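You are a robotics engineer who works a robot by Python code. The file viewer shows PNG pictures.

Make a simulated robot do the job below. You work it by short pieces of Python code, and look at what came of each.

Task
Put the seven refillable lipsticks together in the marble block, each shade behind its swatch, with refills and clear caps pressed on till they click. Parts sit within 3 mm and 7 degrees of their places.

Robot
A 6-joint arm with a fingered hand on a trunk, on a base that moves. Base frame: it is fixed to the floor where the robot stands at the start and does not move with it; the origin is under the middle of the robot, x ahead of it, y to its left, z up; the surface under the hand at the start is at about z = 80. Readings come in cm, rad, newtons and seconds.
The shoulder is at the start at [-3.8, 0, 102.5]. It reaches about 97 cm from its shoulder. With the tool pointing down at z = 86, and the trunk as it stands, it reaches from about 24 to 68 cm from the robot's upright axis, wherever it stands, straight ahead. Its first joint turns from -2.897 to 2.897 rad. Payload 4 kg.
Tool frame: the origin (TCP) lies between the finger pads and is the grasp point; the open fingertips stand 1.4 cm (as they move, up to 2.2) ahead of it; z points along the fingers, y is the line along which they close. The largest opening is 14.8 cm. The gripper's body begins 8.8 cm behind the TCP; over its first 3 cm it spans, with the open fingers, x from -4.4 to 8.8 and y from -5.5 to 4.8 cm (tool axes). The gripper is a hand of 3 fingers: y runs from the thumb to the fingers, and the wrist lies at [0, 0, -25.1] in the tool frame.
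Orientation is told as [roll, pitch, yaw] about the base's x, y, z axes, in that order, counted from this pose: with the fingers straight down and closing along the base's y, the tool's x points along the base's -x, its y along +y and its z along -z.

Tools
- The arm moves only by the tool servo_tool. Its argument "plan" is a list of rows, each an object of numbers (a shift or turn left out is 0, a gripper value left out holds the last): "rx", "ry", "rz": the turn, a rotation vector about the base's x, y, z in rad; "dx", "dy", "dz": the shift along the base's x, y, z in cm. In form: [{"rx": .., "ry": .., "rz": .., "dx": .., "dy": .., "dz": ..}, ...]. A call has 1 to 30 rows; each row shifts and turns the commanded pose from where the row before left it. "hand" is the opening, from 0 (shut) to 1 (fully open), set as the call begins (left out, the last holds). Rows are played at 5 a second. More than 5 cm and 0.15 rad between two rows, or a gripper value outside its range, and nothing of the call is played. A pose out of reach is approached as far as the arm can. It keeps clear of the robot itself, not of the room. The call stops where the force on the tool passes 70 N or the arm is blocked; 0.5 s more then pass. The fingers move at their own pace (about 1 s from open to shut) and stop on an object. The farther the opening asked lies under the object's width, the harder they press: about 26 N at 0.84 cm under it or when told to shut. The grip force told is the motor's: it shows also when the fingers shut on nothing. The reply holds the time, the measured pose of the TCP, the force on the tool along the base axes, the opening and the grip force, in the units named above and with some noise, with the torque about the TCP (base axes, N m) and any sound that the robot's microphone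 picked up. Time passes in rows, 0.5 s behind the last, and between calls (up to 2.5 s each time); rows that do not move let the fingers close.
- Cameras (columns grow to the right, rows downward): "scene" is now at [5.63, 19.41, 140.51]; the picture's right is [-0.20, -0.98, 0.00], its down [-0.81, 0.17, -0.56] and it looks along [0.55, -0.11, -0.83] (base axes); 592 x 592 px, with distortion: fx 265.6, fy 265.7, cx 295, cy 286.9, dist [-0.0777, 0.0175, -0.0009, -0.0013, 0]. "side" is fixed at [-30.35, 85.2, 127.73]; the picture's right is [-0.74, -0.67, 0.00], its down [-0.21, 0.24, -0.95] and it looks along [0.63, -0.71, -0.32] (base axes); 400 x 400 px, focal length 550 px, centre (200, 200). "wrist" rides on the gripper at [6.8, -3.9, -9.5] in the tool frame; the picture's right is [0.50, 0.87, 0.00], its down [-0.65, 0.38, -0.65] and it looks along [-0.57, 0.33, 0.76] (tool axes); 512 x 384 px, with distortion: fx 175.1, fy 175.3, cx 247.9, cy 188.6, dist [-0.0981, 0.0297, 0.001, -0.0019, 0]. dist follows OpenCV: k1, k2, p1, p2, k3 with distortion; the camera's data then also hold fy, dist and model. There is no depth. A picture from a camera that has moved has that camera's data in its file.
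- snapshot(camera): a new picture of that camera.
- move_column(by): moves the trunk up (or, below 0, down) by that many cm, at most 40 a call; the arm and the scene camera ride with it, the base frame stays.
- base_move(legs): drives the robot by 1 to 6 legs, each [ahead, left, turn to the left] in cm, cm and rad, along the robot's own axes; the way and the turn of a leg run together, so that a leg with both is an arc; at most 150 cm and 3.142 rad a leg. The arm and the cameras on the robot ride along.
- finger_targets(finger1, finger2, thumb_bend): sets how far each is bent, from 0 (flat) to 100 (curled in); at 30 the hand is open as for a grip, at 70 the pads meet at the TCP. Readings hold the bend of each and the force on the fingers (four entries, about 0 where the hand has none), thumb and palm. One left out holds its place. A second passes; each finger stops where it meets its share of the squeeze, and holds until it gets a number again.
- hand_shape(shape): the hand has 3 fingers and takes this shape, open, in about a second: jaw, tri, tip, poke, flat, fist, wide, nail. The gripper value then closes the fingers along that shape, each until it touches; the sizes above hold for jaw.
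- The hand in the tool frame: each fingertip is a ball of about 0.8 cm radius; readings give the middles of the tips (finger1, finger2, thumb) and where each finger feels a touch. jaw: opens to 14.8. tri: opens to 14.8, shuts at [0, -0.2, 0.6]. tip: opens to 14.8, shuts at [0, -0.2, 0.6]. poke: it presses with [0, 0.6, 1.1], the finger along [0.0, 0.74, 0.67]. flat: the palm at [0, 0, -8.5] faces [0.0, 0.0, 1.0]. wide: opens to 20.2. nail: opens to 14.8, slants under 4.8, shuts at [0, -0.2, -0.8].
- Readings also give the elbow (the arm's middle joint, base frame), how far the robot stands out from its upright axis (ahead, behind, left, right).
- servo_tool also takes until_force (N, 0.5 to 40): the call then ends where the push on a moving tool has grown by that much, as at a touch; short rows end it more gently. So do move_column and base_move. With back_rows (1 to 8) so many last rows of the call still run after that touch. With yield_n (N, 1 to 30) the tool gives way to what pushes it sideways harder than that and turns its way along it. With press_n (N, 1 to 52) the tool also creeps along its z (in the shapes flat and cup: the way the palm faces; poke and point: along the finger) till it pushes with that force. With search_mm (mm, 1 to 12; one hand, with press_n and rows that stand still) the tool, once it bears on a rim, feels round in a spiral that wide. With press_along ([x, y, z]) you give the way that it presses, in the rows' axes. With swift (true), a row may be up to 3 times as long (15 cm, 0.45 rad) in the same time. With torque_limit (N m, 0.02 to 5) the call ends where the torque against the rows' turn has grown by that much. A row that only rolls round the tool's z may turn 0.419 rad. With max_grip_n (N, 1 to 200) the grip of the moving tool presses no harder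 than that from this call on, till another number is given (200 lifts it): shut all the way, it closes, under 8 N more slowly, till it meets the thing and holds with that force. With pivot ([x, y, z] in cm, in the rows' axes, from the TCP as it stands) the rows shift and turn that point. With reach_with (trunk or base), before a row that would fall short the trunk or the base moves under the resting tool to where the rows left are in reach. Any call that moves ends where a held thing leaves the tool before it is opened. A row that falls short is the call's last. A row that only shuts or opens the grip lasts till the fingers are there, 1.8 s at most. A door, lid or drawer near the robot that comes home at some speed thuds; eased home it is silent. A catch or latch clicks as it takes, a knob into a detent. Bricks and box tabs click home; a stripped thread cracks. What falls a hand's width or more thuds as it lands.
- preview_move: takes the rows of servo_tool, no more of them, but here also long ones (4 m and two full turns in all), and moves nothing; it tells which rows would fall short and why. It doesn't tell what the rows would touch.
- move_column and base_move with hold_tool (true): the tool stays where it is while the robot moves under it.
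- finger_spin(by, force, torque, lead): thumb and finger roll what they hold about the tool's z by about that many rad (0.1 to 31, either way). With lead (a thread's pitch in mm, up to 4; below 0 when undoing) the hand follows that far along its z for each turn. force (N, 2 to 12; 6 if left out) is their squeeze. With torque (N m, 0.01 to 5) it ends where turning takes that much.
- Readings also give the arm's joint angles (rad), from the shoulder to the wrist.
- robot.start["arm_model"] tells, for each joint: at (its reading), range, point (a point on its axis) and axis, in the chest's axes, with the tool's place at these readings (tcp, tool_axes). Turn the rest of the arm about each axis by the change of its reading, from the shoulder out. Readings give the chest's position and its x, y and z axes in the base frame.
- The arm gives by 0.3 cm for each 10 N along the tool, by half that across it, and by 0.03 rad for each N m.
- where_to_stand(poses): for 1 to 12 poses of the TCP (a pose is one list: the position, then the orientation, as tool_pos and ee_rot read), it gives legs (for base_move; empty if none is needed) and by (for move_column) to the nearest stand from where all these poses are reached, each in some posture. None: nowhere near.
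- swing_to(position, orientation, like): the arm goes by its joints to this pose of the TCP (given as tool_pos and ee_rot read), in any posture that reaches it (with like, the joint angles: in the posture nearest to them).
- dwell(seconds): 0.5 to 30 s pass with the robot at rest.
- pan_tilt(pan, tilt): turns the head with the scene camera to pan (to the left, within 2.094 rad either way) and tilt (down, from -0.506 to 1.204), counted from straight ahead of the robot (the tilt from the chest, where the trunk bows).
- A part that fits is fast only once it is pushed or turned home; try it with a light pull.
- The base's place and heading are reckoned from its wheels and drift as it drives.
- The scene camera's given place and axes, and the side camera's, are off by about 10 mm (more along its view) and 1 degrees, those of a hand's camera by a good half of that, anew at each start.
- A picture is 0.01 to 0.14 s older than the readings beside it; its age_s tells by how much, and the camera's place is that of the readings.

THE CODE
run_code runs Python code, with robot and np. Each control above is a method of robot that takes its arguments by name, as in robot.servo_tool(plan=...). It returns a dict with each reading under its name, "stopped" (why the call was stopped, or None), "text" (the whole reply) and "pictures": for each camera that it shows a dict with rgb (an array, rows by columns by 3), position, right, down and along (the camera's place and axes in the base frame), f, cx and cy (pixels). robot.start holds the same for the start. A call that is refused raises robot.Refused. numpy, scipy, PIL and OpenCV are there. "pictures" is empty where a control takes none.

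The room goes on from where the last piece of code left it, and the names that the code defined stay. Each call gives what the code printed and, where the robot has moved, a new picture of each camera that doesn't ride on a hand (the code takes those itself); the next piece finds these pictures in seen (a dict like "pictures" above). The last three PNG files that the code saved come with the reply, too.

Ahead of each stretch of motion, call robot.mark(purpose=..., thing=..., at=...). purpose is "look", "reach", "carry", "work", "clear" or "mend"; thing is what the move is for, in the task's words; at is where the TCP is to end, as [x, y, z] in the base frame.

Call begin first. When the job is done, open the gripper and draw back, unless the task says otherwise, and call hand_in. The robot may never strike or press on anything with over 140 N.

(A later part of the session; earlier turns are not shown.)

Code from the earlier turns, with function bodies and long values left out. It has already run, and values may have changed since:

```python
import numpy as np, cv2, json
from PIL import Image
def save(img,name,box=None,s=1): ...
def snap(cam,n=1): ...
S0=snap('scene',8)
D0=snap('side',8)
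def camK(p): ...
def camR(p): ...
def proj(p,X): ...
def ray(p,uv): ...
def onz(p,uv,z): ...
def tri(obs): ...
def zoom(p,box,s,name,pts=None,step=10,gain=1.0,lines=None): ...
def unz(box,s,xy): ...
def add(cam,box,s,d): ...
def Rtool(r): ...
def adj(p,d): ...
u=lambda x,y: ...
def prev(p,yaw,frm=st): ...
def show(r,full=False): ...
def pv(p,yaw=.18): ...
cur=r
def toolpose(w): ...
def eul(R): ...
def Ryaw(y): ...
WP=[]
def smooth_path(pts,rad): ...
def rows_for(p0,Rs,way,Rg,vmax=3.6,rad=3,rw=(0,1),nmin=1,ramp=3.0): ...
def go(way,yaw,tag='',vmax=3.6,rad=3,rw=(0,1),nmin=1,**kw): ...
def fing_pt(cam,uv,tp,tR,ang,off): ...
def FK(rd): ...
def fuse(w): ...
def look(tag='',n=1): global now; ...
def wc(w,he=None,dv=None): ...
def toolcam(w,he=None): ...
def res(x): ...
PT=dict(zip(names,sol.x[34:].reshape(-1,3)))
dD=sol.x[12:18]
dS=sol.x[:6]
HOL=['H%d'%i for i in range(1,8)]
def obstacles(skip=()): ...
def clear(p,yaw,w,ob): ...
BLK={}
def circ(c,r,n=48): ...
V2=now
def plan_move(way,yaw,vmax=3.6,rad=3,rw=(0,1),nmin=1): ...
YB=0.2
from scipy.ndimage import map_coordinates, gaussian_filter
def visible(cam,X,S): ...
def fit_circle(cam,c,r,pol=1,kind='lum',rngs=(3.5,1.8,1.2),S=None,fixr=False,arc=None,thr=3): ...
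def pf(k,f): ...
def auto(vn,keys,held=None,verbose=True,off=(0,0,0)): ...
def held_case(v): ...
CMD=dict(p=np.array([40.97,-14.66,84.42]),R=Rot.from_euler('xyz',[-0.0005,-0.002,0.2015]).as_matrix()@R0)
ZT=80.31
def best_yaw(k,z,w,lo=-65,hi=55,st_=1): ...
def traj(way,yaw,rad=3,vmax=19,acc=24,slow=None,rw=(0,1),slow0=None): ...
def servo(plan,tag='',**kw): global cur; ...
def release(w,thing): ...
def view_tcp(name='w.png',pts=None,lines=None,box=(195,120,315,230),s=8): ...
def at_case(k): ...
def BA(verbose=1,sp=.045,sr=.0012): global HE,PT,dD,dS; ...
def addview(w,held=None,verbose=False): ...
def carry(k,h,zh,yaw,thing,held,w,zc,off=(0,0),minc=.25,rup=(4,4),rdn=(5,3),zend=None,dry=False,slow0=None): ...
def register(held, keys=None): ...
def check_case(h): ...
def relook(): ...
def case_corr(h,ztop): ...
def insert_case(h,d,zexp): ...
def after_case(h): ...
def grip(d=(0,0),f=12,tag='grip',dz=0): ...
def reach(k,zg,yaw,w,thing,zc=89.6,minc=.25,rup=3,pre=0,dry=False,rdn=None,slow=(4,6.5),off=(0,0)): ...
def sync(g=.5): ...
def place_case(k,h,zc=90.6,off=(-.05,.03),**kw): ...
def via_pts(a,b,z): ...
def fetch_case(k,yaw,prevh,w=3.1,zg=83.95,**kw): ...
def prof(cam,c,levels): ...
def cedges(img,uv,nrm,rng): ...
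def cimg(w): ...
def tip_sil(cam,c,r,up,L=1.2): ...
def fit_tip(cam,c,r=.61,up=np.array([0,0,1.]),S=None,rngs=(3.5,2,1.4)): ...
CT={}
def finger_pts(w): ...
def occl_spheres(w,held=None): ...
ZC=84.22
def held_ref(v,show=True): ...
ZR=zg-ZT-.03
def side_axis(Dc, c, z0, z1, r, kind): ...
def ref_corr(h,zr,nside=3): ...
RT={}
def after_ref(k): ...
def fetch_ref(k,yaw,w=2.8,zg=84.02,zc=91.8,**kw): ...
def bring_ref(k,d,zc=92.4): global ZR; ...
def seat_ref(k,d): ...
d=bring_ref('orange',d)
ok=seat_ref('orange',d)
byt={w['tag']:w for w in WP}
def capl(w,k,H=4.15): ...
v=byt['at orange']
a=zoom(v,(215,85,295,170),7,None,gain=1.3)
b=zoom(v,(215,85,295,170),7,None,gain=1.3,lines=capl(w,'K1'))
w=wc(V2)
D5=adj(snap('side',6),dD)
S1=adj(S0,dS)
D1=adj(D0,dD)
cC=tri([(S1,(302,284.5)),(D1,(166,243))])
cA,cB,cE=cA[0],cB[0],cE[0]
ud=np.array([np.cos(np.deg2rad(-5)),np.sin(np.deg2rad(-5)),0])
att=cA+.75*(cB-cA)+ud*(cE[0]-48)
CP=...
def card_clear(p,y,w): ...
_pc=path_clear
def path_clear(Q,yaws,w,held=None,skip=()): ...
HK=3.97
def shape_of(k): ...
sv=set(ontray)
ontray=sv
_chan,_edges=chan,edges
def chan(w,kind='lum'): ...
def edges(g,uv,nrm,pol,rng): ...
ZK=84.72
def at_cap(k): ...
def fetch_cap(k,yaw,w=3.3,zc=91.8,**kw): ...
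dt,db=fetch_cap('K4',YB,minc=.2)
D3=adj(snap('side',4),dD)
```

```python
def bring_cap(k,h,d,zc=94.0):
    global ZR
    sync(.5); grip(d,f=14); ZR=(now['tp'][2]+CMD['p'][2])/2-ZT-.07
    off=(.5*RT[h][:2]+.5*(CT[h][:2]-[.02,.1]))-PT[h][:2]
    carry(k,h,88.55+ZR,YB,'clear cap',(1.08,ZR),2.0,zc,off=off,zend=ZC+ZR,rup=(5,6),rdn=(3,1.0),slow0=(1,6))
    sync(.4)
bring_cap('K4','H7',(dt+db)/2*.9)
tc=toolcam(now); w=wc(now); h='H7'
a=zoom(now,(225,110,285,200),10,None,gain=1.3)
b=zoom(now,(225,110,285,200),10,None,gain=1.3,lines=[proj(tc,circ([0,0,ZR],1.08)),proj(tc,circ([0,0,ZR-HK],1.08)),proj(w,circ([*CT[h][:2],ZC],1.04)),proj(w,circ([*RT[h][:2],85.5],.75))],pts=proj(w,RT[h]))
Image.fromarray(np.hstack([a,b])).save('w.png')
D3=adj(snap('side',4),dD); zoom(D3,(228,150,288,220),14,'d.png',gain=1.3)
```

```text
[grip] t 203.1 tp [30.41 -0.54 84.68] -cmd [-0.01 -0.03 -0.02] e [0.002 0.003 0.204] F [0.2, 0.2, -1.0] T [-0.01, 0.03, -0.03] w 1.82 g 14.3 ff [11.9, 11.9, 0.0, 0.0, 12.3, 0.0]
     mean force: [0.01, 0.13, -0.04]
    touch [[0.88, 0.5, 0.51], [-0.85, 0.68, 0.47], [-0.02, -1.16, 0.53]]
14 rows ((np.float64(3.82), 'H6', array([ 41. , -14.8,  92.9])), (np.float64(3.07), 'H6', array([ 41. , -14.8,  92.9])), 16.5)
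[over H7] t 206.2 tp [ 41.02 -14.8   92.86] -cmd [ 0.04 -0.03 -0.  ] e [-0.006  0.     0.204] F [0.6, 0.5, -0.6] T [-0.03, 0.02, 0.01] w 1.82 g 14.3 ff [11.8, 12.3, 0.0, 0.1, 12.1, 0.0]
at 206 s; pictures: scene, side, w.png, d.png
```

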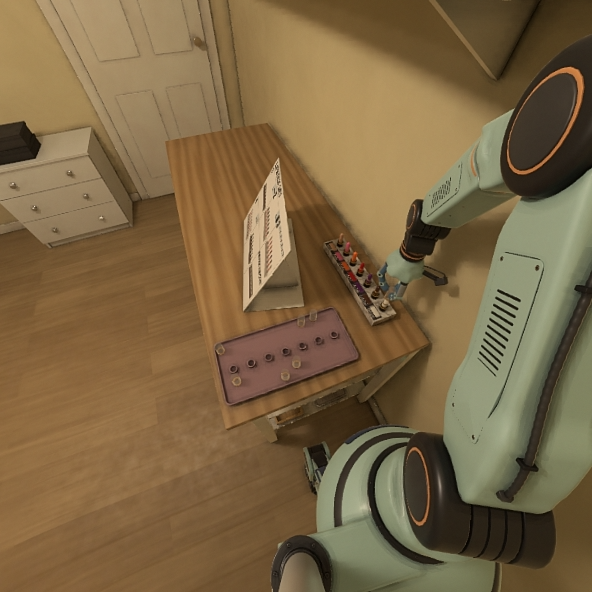

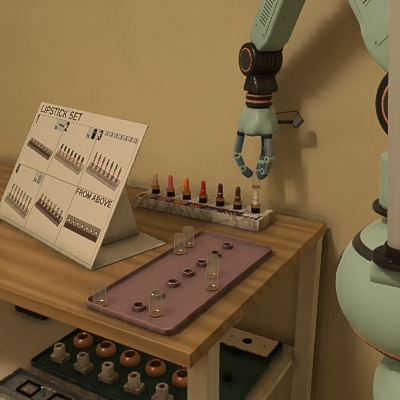

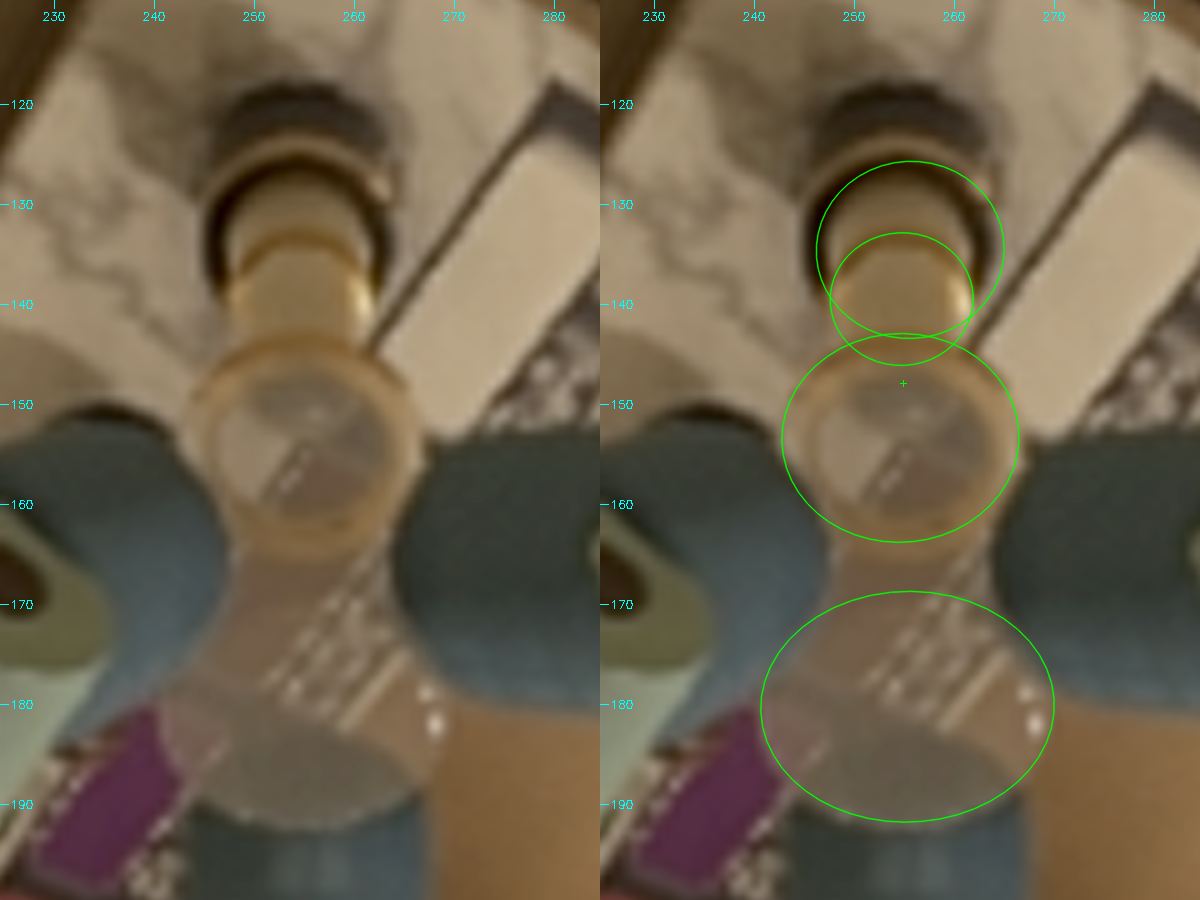

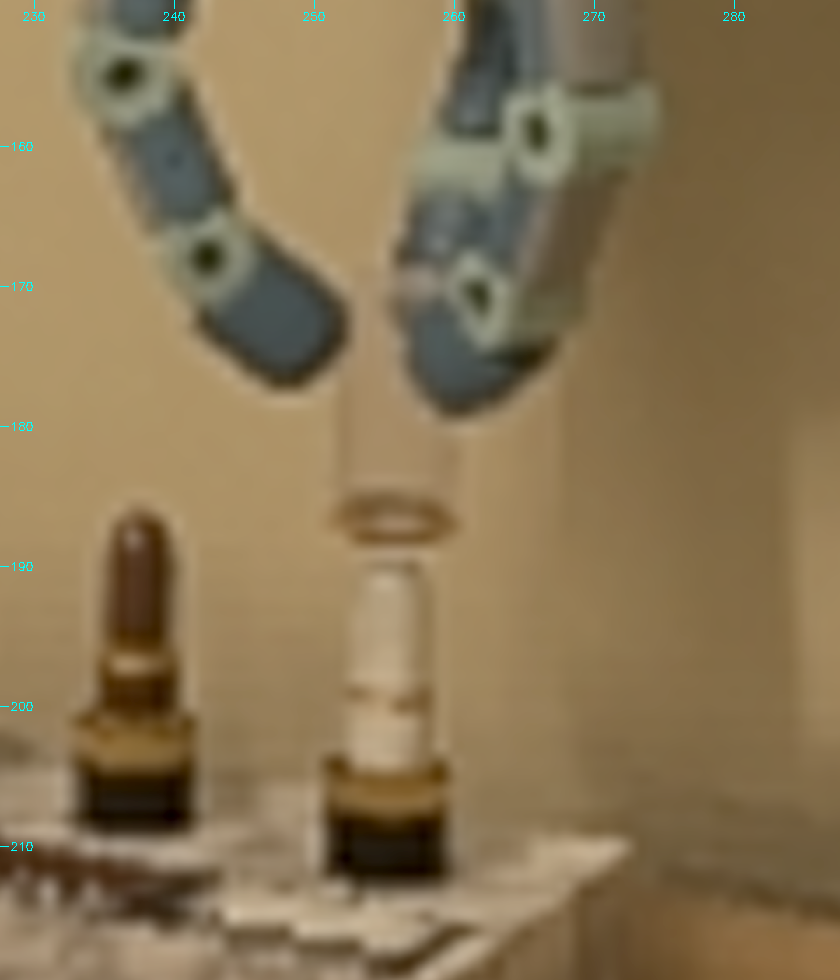

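```python
def ring_fit(cam,c,rr=.94,span=.35):
    f=cam['rgb'].astype(float); g=gaussian_filter(100*(f[...,1]+.3*f[...,0]-1.3*f[...,2])/(f.sum(2)/3+25),.6)
    th=np.linspace(0,2*np.pi,48,endpoint=False); U=np.c_[np.cos(th),np.sin(th),0*th]
    def sc(x):
        cc=np.array([x[0],x[1],c[2]]); v=[]
        for r_ in (rr,rr-.33,rr+.33):
            uv=proj(cam,cc+r_*U); v.append(map_coordinates(g,[uv[:,1],uv[:,0]],order=1))
        d=np.minimum(v[0]-v[1],v[0]-v[2])*.6+.4*(v[0]-(v[1]+v[2])/2); return np.mean(np.clip(d,-3,12))
    G=np.arange(-span,span+.01,.025); M=np.array([[sc([c[0]+a,c[1]+b]) for b in G] for a in G]); M=gaussian_filter(M,1.2,mode='nearest'); i,j=np.unravel_index(M.argmax(),M.shape)
    return np.array([c[0]+G[i],c[1]+G[j],c[2]]),M.max()
def cap_corr(h):
    w=wc(now); tc=toolcam(now); c0=np.array([*CT[h][:2]-[.02,.1],ZC])
    top=fit_circle(tc,[0,0,ZR-HK],1.08,0,'col',rngs=(3,1.8,1.3),fixr=True,thr=2,arc=(85,180))
    ft,q=ring_fit(tc,[0,0,ZR-.08])
    c=fit_circle(w,c0,1.04,1,'lum',arc=(0,72),fixr=True,rngs=(2,1.5,1.2),thr=3)
    lean=np.clip(RT[h][:2]-c0[:2],-.1,.1)
    B=now['tp']+now['tR']@ft; tgt=c['c'][:2]+.4*lean; dw=tgt-B[:2]
    print('foot',ft[:2].round(2),round(q,1),'top',top['c'][:2].round(2),top['n'],'case-map',(c['c']-c0)[:2].round(2),c['n'],'lean',lean.round(2),'d',dw.round(3))
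    a=zoom(now,(230,112,280,198),9,None,gain=1.3,pts=list(top['e'])+list(c['e']),lines=[proj(tc,circ(ft,.94))]); b=zoom(now,(230,112,280,198),9,None,gain=1.3)
    Dc=adj(snap('side',3),dD); u0=proj(Dc,[*tgt,88])[0].round().astype(int); s_=zoom(Dc,(u0[0]-14,u0[1]-19,u0[0]+14,u0[1]+24),18,None,gain=1.3)
    Image.fromarray(np.hstack([a,b,s_])).save('w.png'); return dw
d=cap_corr('H7')
```

```text
foot [0.05 0.03] 9.2 top [-0.09  0.02] 33 case-map [ 0.06 -0.06] 29 lean [0.08 0.01] d [ 0.068 -0.023]
at 206 s; pictures: w.png
```

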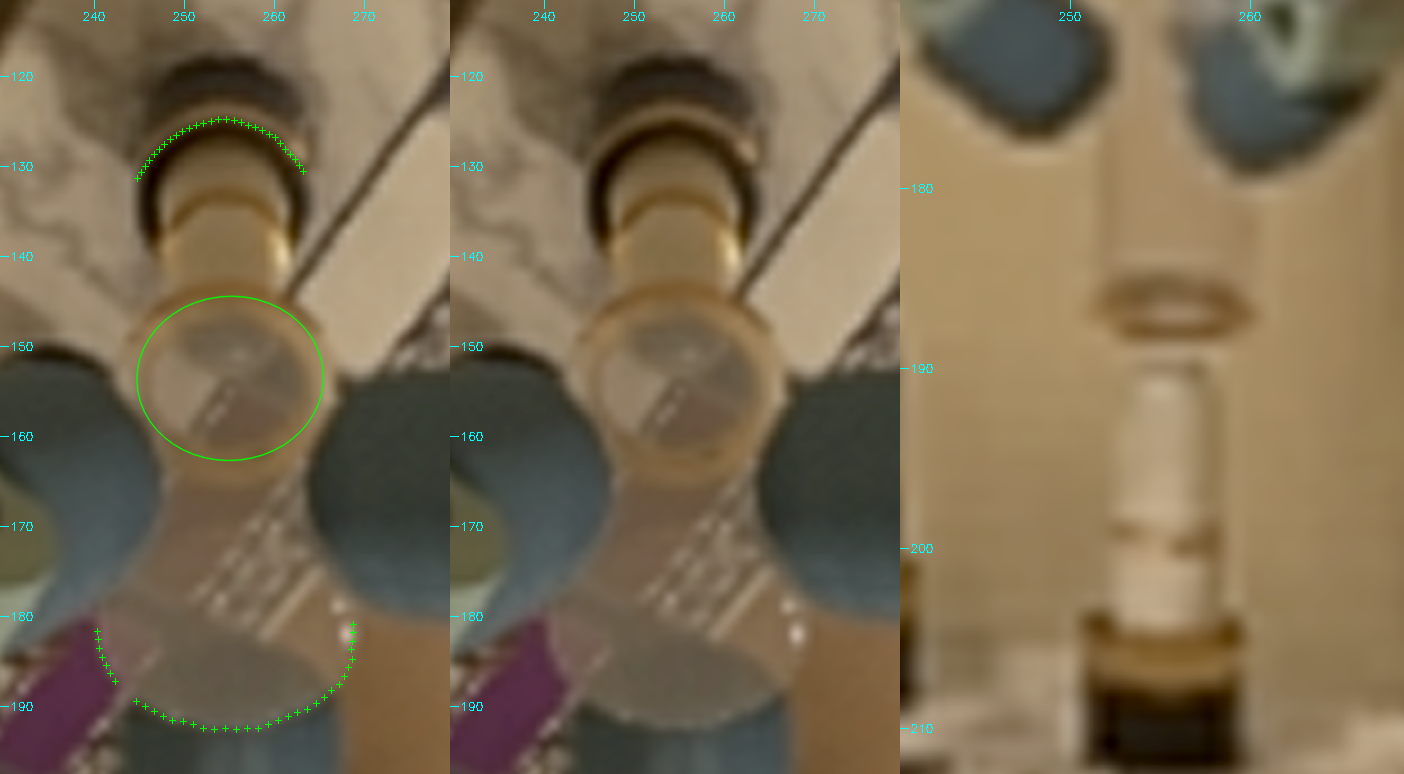

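```python
def seat_cap(h,d,uf=7):
    assert np.hypot(*d)<.4; zexp=ZC+ZR
    rows=[dict(dx=float(d[0]*.7),dy=float(d[1]*.7),dz=-.2),dict(dx=float(d[0]*.3),dy=float(d[1]*.3),dz=-.35)]+[dict(dz=-.48)]*4+[dict(dz=-.35)]*3+[dict(dz=-.27)]*8
    robot.mark(purpose='work',thing='clear cap',at=[float(CT[h][0]),float(CT[h][1]),float(zexp)])
    r=servo(rows,'onto '+h,until_force=uf); print('   depth vs expected',round(now['tp'][2]-zexp,2))
    return 'snap' in r['text'] and abs(now['tp'][2]-zexp)<.25
ok=seat_cap('H7',np.array([.08,0])); print(ok)
view_tcp('w.png',box=(220,120,290,200),s=11)
D3=adj(snap('side',4),dD); zoom(D3,(228,170,288,220),16,'d.png',gain=1.3)
```

```text
[onto H7] t 209.6 tp [ 41.09 -14.81  88.63] -cmd [ 0.01 -0.03  0.05] e [-0.007 -0.001  0.204] F [-0.3, -0.6, 3.1] T [-0.01, 0.02, -0.02] w 1.86 g 14.4 ff [13.7, 13.2, 0.1, 0.1, 12.6, 0.0]
     heard: snap | stopped in row 14: the force on the tool changed by as much as was asked; the commanded pose now lies on the row's line, as far along as the tool got
   depth vs expected 0.1
True
at 210 s; pictures: scene, side, w.png, d.png
```

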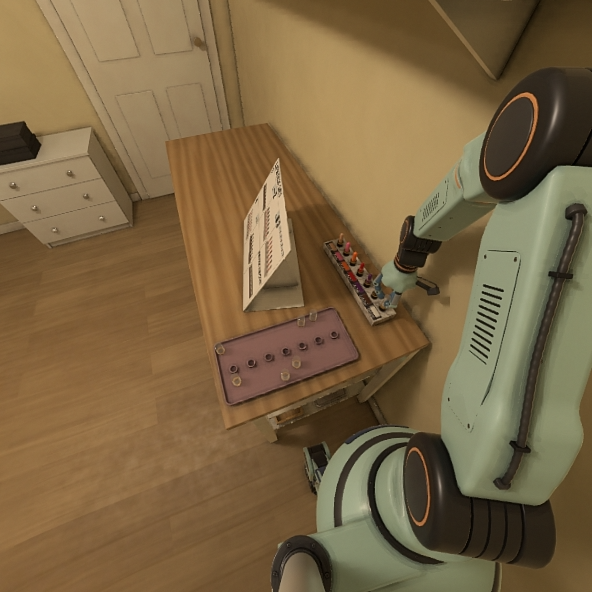

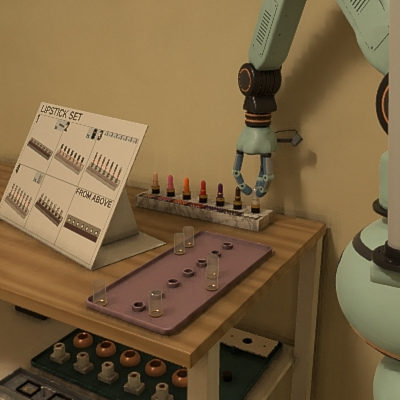

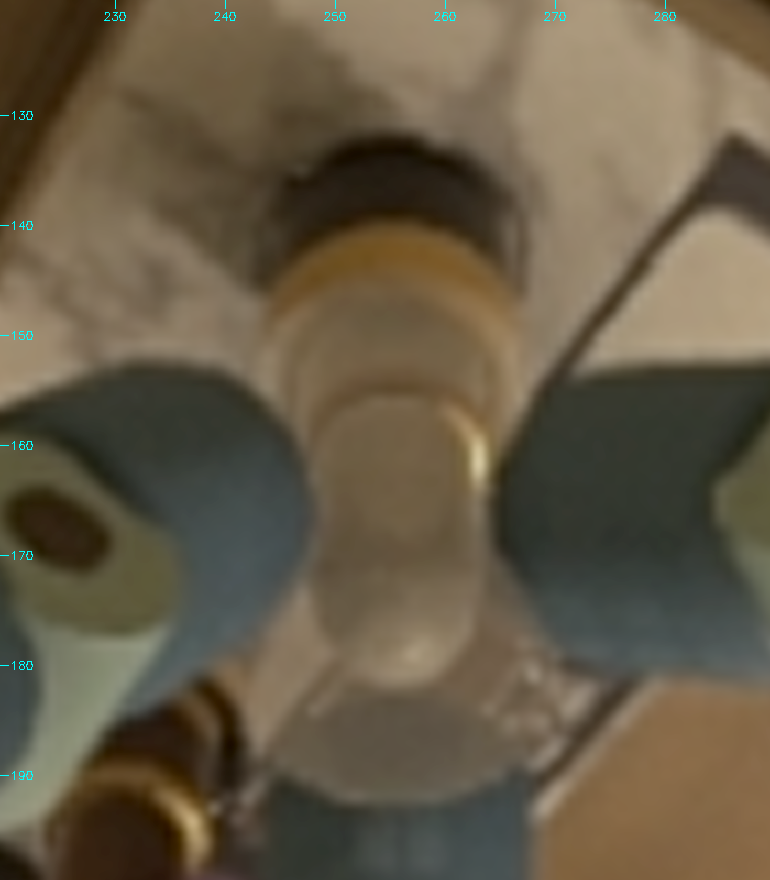

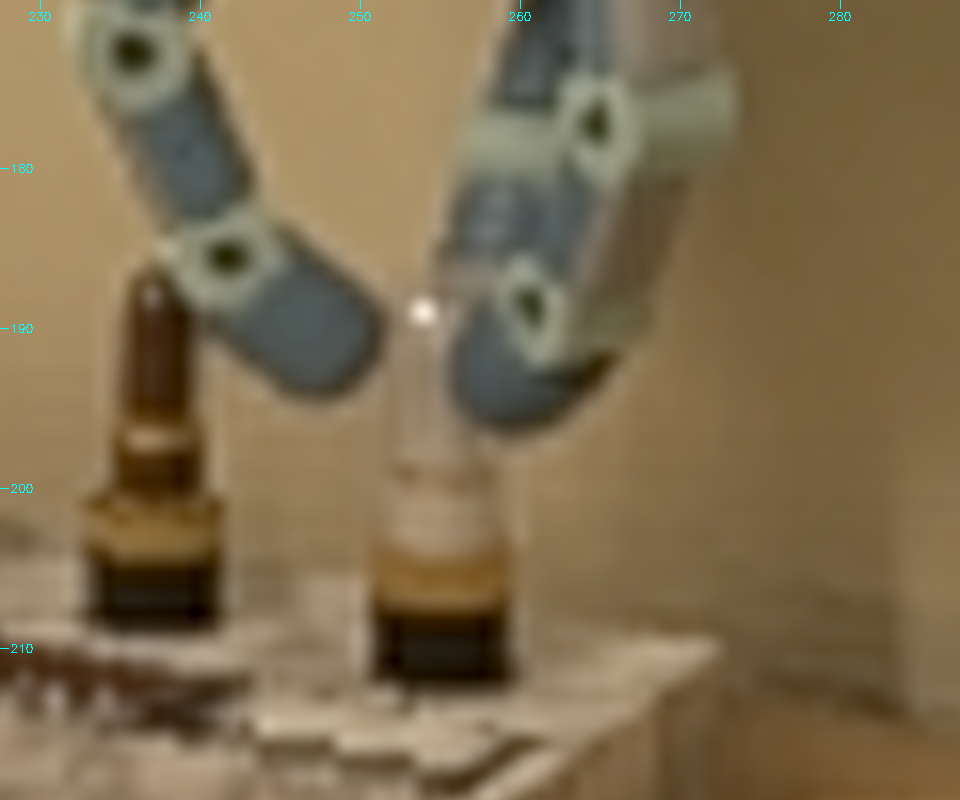

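```python
KSH=[(1.09,88.25)]; KSEAT={}
def after_cap(h):
    release(3.3,'clear cap'); assert cur['grip_width']>2.8
    BLK[h]=KSH; KSEAT[h]=now; sync(.6); view_tcp('w2.png',box=(205,115,305,215),s=7)
def next_cap(k,yaw,h,**kw):
    dt,db=fetch_cap(k,yaw,zc=92,minc=.2,**kw); d=(dt+db)/2
    assert np.hypot(*d)<.35 and np.hypot(*(dt-db))<.25
    bring_cap(k,h,d*.9); return cap_corr(h)
after_cap('H7')
d=next_cap('K5',np.deg2rad(15),'H6')
```

```text
[release] t 210.6 tp [ 41.15 -14.81  88.52] -cmd [ 0.07 -0.03 -0.06] e [-0.007 -0.001  0.204] F [-0.6, -0.5, 0.6] T [0.02, 0.02, 0.05] w 3.51 g 0.0 ff [0.1, 0.0, 0.1, 0.0, 0.0, 0.1]
     mean force: [-0.22, -0.08, 1.72]
15 rows (np.float64(0.18), 'H7', array([ 41.1, -14.8,  89. ])) card 3.0
Traceback (most recent call last):
  File "code65", line 11, in <module>
    d=next_cap('K5',np.deg2rad(15),'H6')
  File "code65", line 7, in next_cap
    dt,db=fetch_cap(k,yaw,zc=92,minc=.2,**kw); d=(dt+db)/2
          ~~~~~~~~~^^^^^^^^^^^^^^^^^^^^^^^^^^
  File "code61", line 14, in fetch_cap
    reach(k,ZK,yaw,w,'clear cap',zc=zc,rup=2.0,rdn=(6,4.5),**kw); return at_cap(k)
    ~~~~~^^^^^^^^^^^^^^^^^^^^^^^^^^^^^^^^^^^^^^^^^^^^^^^^^^^^^^^
  File "code36", line 8, in reach
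    assert pc[0][0]>minc and pc[2]>.8 and len(rows)+pre<=30
           ^^^^^^^^^^^^^^^^^^^^^^^^^^^^^^^^^^^^^^^^^^^^^^^^
AssertionError
at 211 s; pictures: scene, side, w2.png
```

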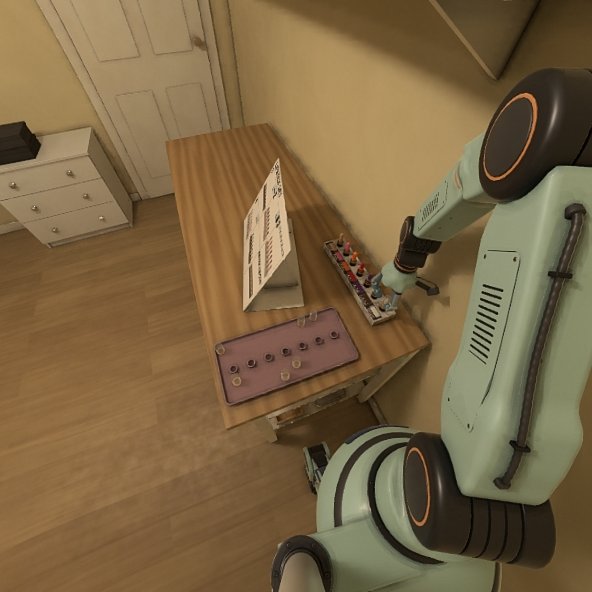

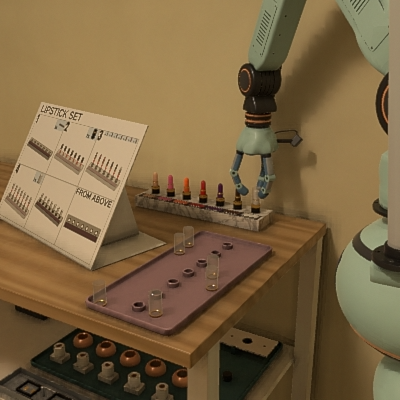

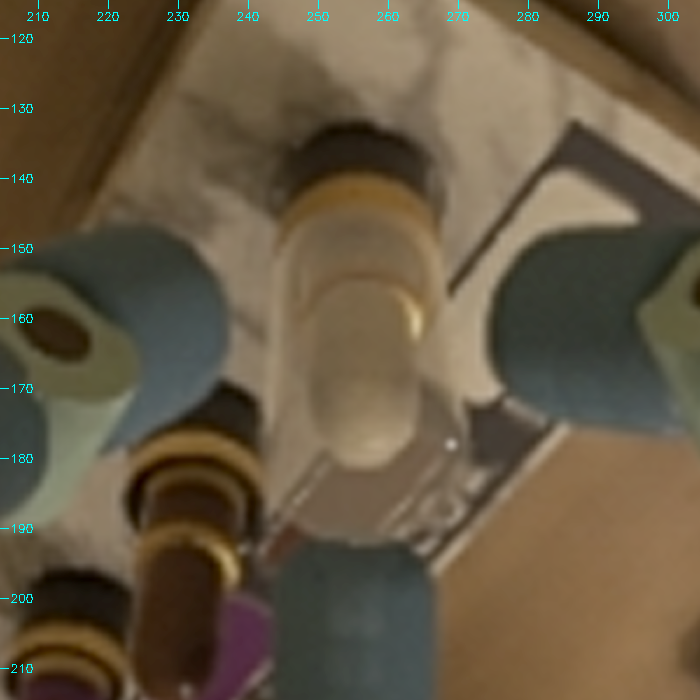

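```python
def note_cap(h):
    t=fit_circle(wc(now),[*now['tp'][:2],ZC+HK+.03],1.08,0,'col',rngs=(3,1.8,1.3),fixr=True,thr=2,arc=(60,180))
    if t and t['n']>20: print('   cap top - hole',(t['c']-PT[h])[:2].round(2),'- tool',(t['c']-now['tp'])[:2].round(2)); KT[h]=t['c']
    HOLE0.setdefault(h,PT[h].copy()); PT[h]=np.array([*CMD['p'][:2],PT[h][2]])
KT={}; HOLE0={}
note_cap('H7')
def after_cap(h):
    release(3.3,'clear cap'); assert cur['grip_width']>2.8
    BLK[h]=KSH; KSEAT[h]=now; sync(.6); note_cap(h); view_tcp('w2.png',box=(205,115,305,215),s=7)
d=next_cap('K5',np.deg2rad(15),'H6')
```

```text
cap top - hole [ 0.26 -0.05] - tool [0.01 0.02]
15 rows (np.float64(0.41), 'H7', array([ 41.1, -14.8,  89. ])) card 3.0
[at K5] t 214.0 tp [42.68  6.6  84.82] -cmd [-0.03 -0.04  0.1 ] e [ 0.005 -0.001  0.26 ] F [-0.6, 0.6, -0.1] T [-0.02, -0.02, -0.04] w 3.5 g 0.0 ff [0.0, 0.0, 0.0, 0.0, 0.1, 0.0]
top - tool [0.06 0.05] 34 0.32 foot - tool [0.09 0.09] 30 0.18 map - tool [0.03 0.04]
[grip] t 215.3 tp [42.69  6.6  84.82] -cmd [-0.01 -0.02  0.05] e [ 0.005 -0.001  0.26 ] F [-0.8, 0.0, -0.6] T [0.0, 0.02, -0.01] w 1.93 g 14.1 ff [7.5, 8.1, 0.0, 0.0, 7.6, 0.1]
     mean force: [-0.05, -0.2, 0.12]
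    touch [[0.87, 0.66, 0.47], [-1.07, 0.5, 0.48], [0.07, -0.95, 0.48]]
14 rows ((np.float64(1.54), 'K6', array([42.7,  6.6, 84.8])), (np.float64(2.03), 'K6', array([42.7,  6.6, 88.8])), 3.1)
[over H6] t 218.5 tp [ 45.58 -13.78  92.97] -cmd [-0.    0.15  0.  ] e [0.001 0.003 0.202] F [0.4, 0.6, 0.1] T [0.0, -0.01, -0.01] w 1.95 g 14.0 ff [11.7, 11.9, 0.0, 0.0, 11.8, 0.0]
foot [0.13 0.08] 8.8 top [-0.06  0.11] 38 case-map [ 0.15 -0.  ] 29 lean [ 0.05 -0.06] d [ 0.293 -0.198]
at 219 s; pictures: scene, side, w0.png, w.png
```

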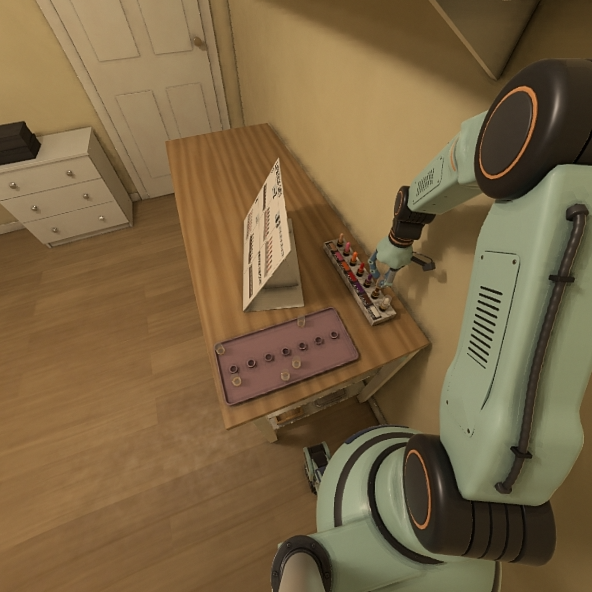

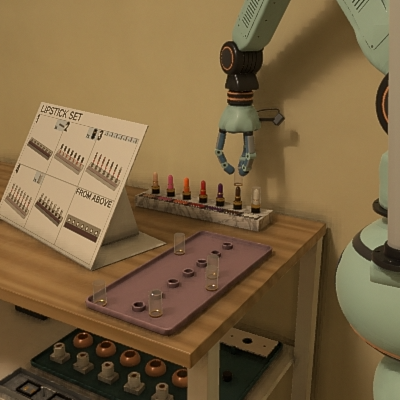

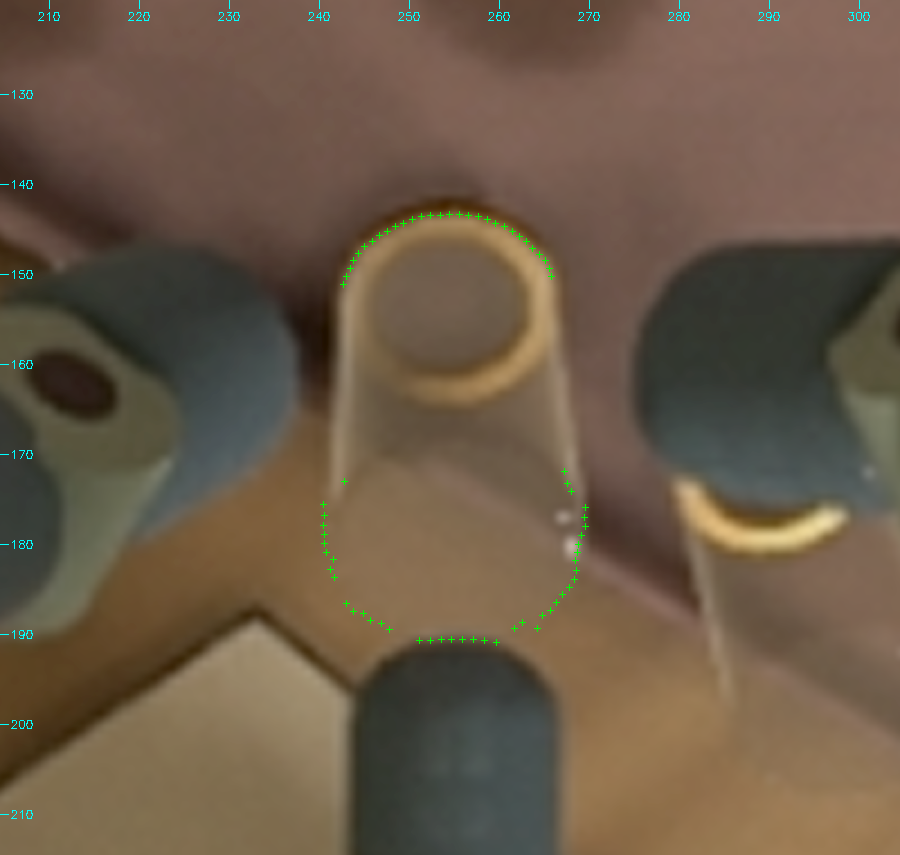

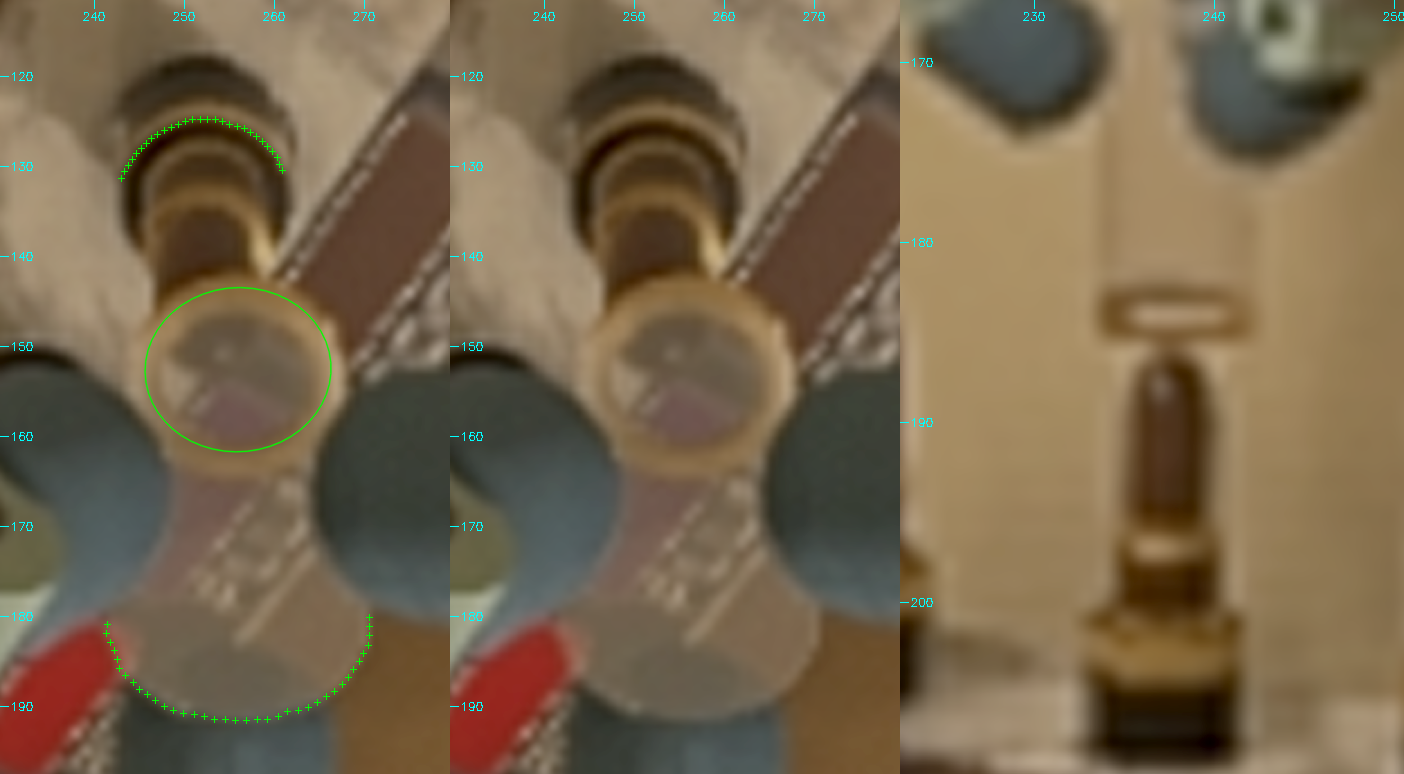

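```python
def seat_cap(h,d,uf=7):
    assert np.hypot(*d)<.45; zexp=ZC+ZR; big=np.hypot(*d)>.2
    rows=[dict(dx=float(d[0]*.75),dy=float(d[1]*.75),dz=-.08 if big else -.2),dict(dx=float(d[0]*.25),dy=float(d[1]*.25),dz=-.3 if big else -.35)]+[dict(dz=-.52 if big else -.48)]*4+[dict(dz=-.35)]*3+[dict(dz=-.27)]*8
    robot.mark(purpose='work',thing='clear cap',at=[float(CT[h][0]),float(CT[h][1]),float(zexp)])
    r=servo(rows,'onto '+h,until_force=uf); print('   depth vs expected',round(now['tp'][2]-zexp,2))
    return 'snap' in r['text'] and abs(now['tp'][2]-zexp)<.25
look('over H6*'); d2=cap_corr('H6')
ok=seat_cap('H6',(d+d2)/2*.92); assert ok
after_cap('H6')
d=next_cap('K6',YB,'H5')
```

```text
foot [0.13 0.1 ] 8.6 top [-0.06  0.11] 38 case-map [ 0.15 -0.  ] 29 lean [ 0.05 -0.06] d [ 0.298 -0.224]
[onto H6] t 222.0 tp [ 45.88 -13.98  88.67] -cmd [0.02 0.08 0.05] e [0.001 0.004 0.202] F [-0.3, -0.6, 3.5] T [-0.03, 0.03, 0.0] w 2.01 g 14.0 ff [13.0, 12.6, 0.0, 0.0, 12.8, 0.0]
     heard: snap | stopped in row 15: the force on the tool changed by as much as was asked; the commanded pose now lies on the row's line, as far along as the tool got
   depth vs expected 0.04
[release] t 222.9 tp [ 45.92 -14.02  88.6 ] -cmd [ 0.07  0.04 -0.02] e [0.002 0.004 0.201] F [1.0, 0.4, 0.4] T [-0.03, 0.02, -0.01] w 3.38 g 0.0 ff [0.1, 0.0, 0.1, 0.0, 0.0, 0.0]
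     mean force: [-0.36, 0.04, 1.55]
   cap top - hole [ 0.2  -0.07] - tool [-0.11  0.12]
16 rows (np.float64(0.41), 'H6', array([ 45.9, -14. ,  89. ])) card 2.1
[at K6] t 226.5 tp [41.37 10.65 84.75] -cmd [-0.17  0.    0.03] e [0.001 0.004 0.203] F [0.1, 0.3, -0.3] T [-0.03, 0.0, 0.02] w 3.34 g 0.1 ff [0.1, 0.0, 0.0, 0.0, 0.1, 0.0]
top - tool [0.05 0.01] 39 0.19 foot - tool [0.12 0.05] 30 0.16 map - tool [ 0.17 -0.  ]
[grip] t 227.6 tp [41.37 10.65 84.76] -cmd [-0.08  0.    0.02] e [0.001 0.003 0.203] F [-0.6, -0.4, -0.1] T [0.03, -0.01, -0.03] w 1.8 g 10.2 ff [8.1, 7.7, 0.0, 0.1, 7.8, 0.1]
     mean force: [-0.03, -0.01, 0.5]
    touch [[0.93, 0.53, 0.49], [-1.01, 0.5, 0.65], [0.0, -0.99, 0.49]]
18 rows ((np.float64(3.35), 'H6', array([ 50.4, -13. ,  92.9])), (np.float64(2.46), 'H6', array([ 50.4, -13. ,  92.9])), 2.1)
[over H5] t 231.5 tp [ 50.32 -12.95  92.93] -cmd [-0.07  0.05  0.01] e [ 0.001 -0.004  0.195] F [0.7, -0.1, 0.0] T [-0.02, 0.0, 0.01] w 1.8 g 9.9 ff [8.2, 8.3, 0.0, 0.0, 8.7, 0.0]
foot [0.03 0.03] 8.8 top [-0.05  0.06] 38 case-map [-0.   -0.03] 29 lean [0.1  0.06] d [ 0.04  -0.111]
at 231 s; pictures: scene, side, w2.png, w0.png, w.png
```

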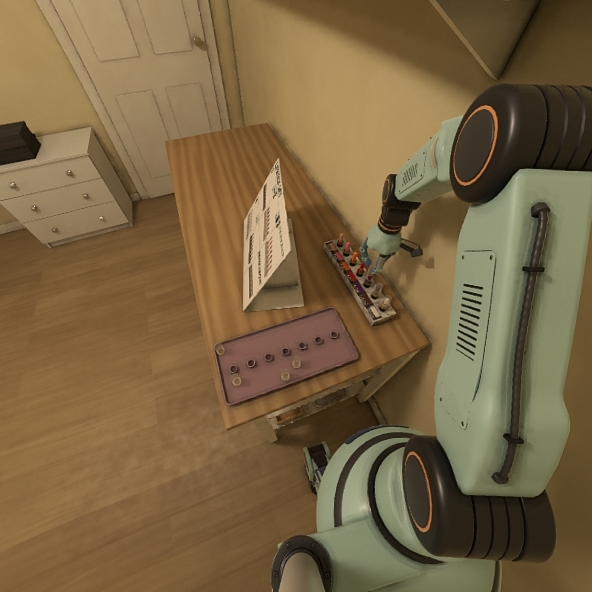

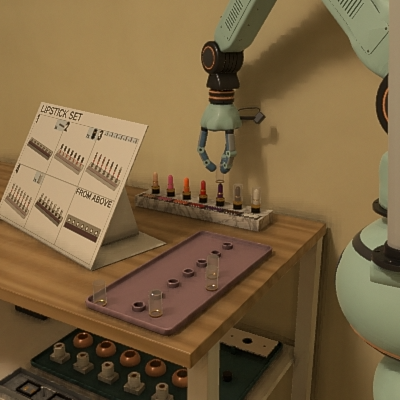

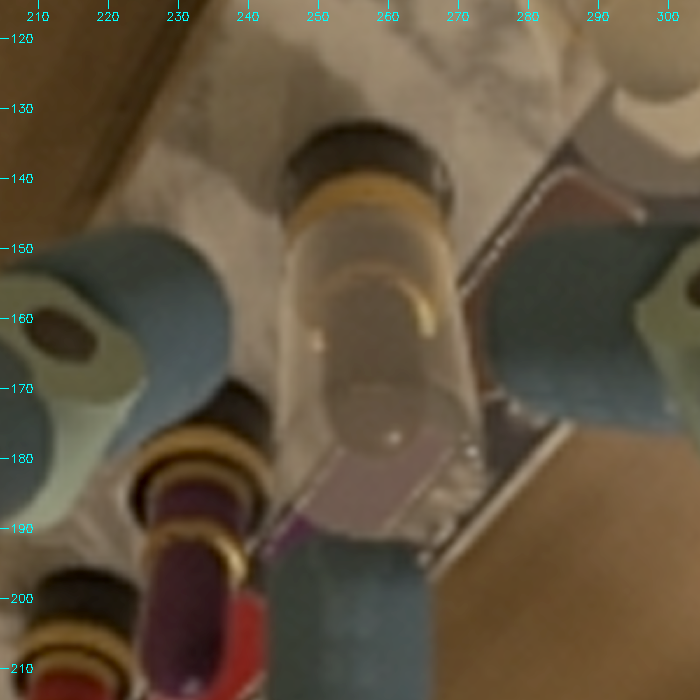

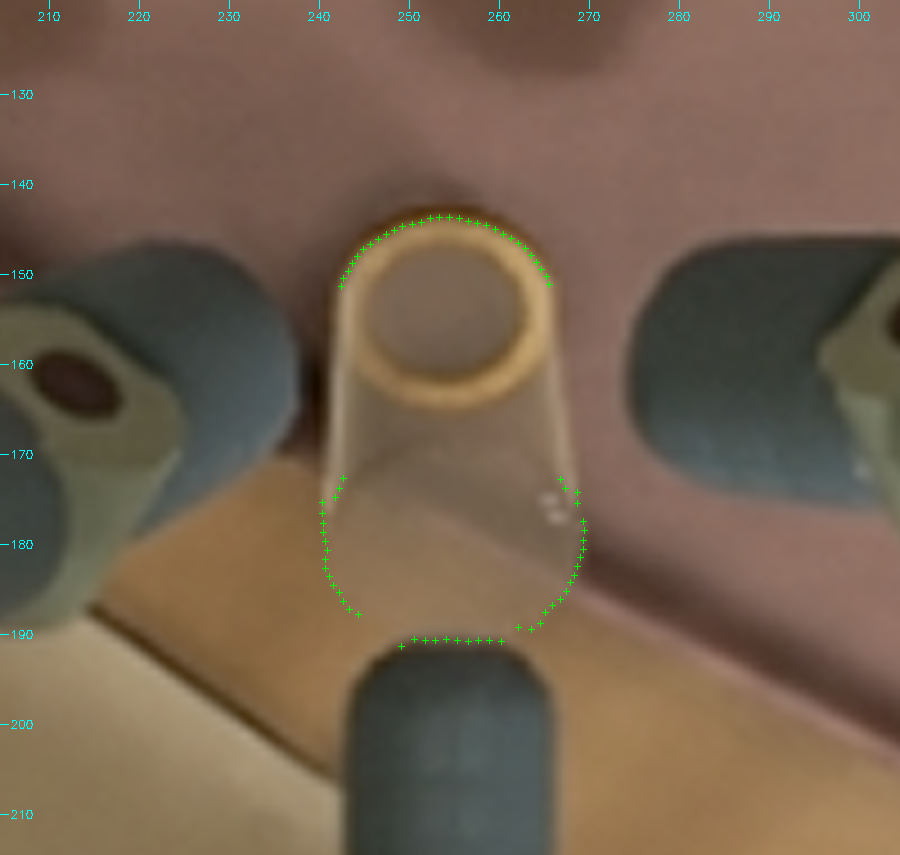

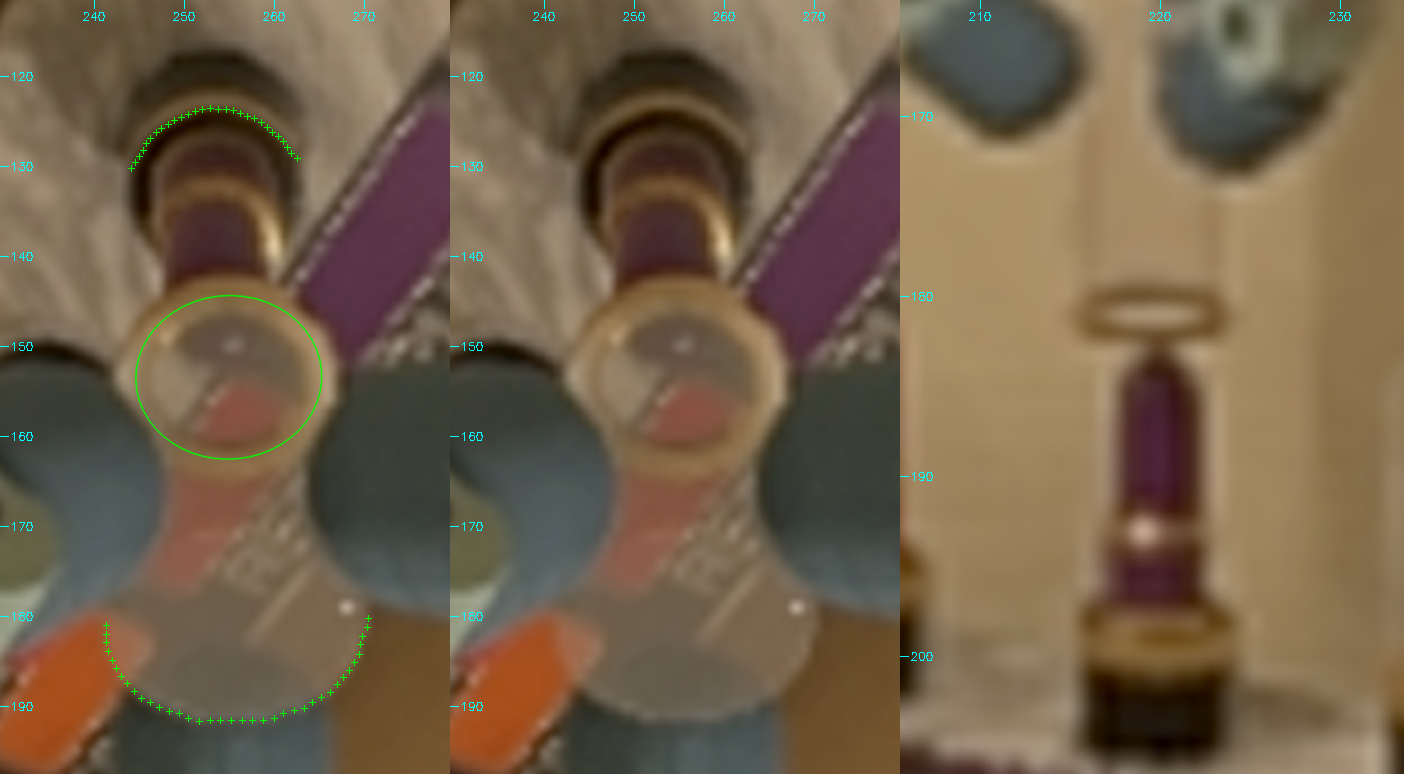

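```python
ok=seat_cap('H5',d+np.array([-.02,-.01])); assert ok
after_cap('H5')
d=next_cap('K3',np.deg2rad(28),'H4')
```

```text
[onto H5] t 234.9 tp [ 50.42 -13.17  88.69] -cmd [ 0.04 -0.07  0.05] e [-0.001 -0.008  0.195] F [-0.4, 0.3, 3.3] T [0.02, -0.01, -0.01] w 1.74 g 14.2 ff [12.3, 12.8, 0.0, 0.0, 13.4, 0.0]
     heard: snap | stopped in row 14: the force on the tool changed by as much as was asked; the commanded pose now lies on the row's line, as far along as the tool got
   depth vs expected 0.11
[release] t 235.9 tp [ 50.42 -13.2   88.61] -cmd [ 0.04 -0.1  -0.03] e [-0.001 -0.007  0.194] F [-0.8, -0.5, -0.3] T [-0.01, -0.01, 0.0] w 3.47 g 0.1 ff [0.1, 0.0, 0.1, 0.0, 0.0, 0.1]
     mean force: [-0.35, -0.11, 1.32]
   cap top - hole [ 0.21 -0.04] - tool [0.12 0.21]
18 rows (np.float64(0.41), 'H5', array([ 50.4, -13.2,  89.1])) card 8.9
[at K3] t 239.8 tp [29.41 14.43 84.82] -cmd [-0.01  0.12  0.1 ] e [ 0.    -0.001  0.49 ] F [0.3, -0.3, 0.0] T [-0.01, 0.01, -0.01] w 3.47 g 0.0 ff [0.0, 0.0, 0.0, 0.0, 0.0, 0.0]
top - tool [ 0.02 -0.12] 32 0.37 foot - tool [ 0.02 -0.09] 30 0.19 map - tool [ 0.01 -0.12]
[grip] t 241.1 tp [29.41 14.41 84.84] -cmd [-0.01  0.03  0.07] e [ 0.    -0.002  0.49 ] F [1.2, 0.9, 0.6] T [0.0, 0.01, -0.03] w 1.93 g 14.1 ff [8.7, 9.1, 0.0, 0.0, 8.9, 0.0]
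     mean force: [0.23, -0.19, -0.16]
    touch [[0.97, 0.51, 0.54], [-0.9, 0.55, 0.43], [-0.07, -0.98, 0.6]]
19 rows ((np.float64(1.42), 'K2', array([29.4, 14.4, 84.8])), (np.float64(2.33), 'K2', array([29.4, 14.4, 84.8])), 6.8)
[over H4] t 245.3 tp [ 55.22 -12.11  92.82] -cmd [ 0.1  -0.07 -0.15] e [ 0.003 -0.002  0.201] F [-0.8, 0.3, -0.9] T [0.0, 0.01, 0.01] w 1.92 g 13.9 ff [12.3, 11.3, 0.0, 0.1, 12.1, 0.0]
foot [ 0.35 -0.05] 6.5 top [ 0.21 -0.06] 24 case-map [ 0.01 -0.19] 29 lean [ 0.08 -0.08] d [ 0.223 -0.01 ]
at 245 s; pictures: scene, side, w2.png, w0.png, w.png
```

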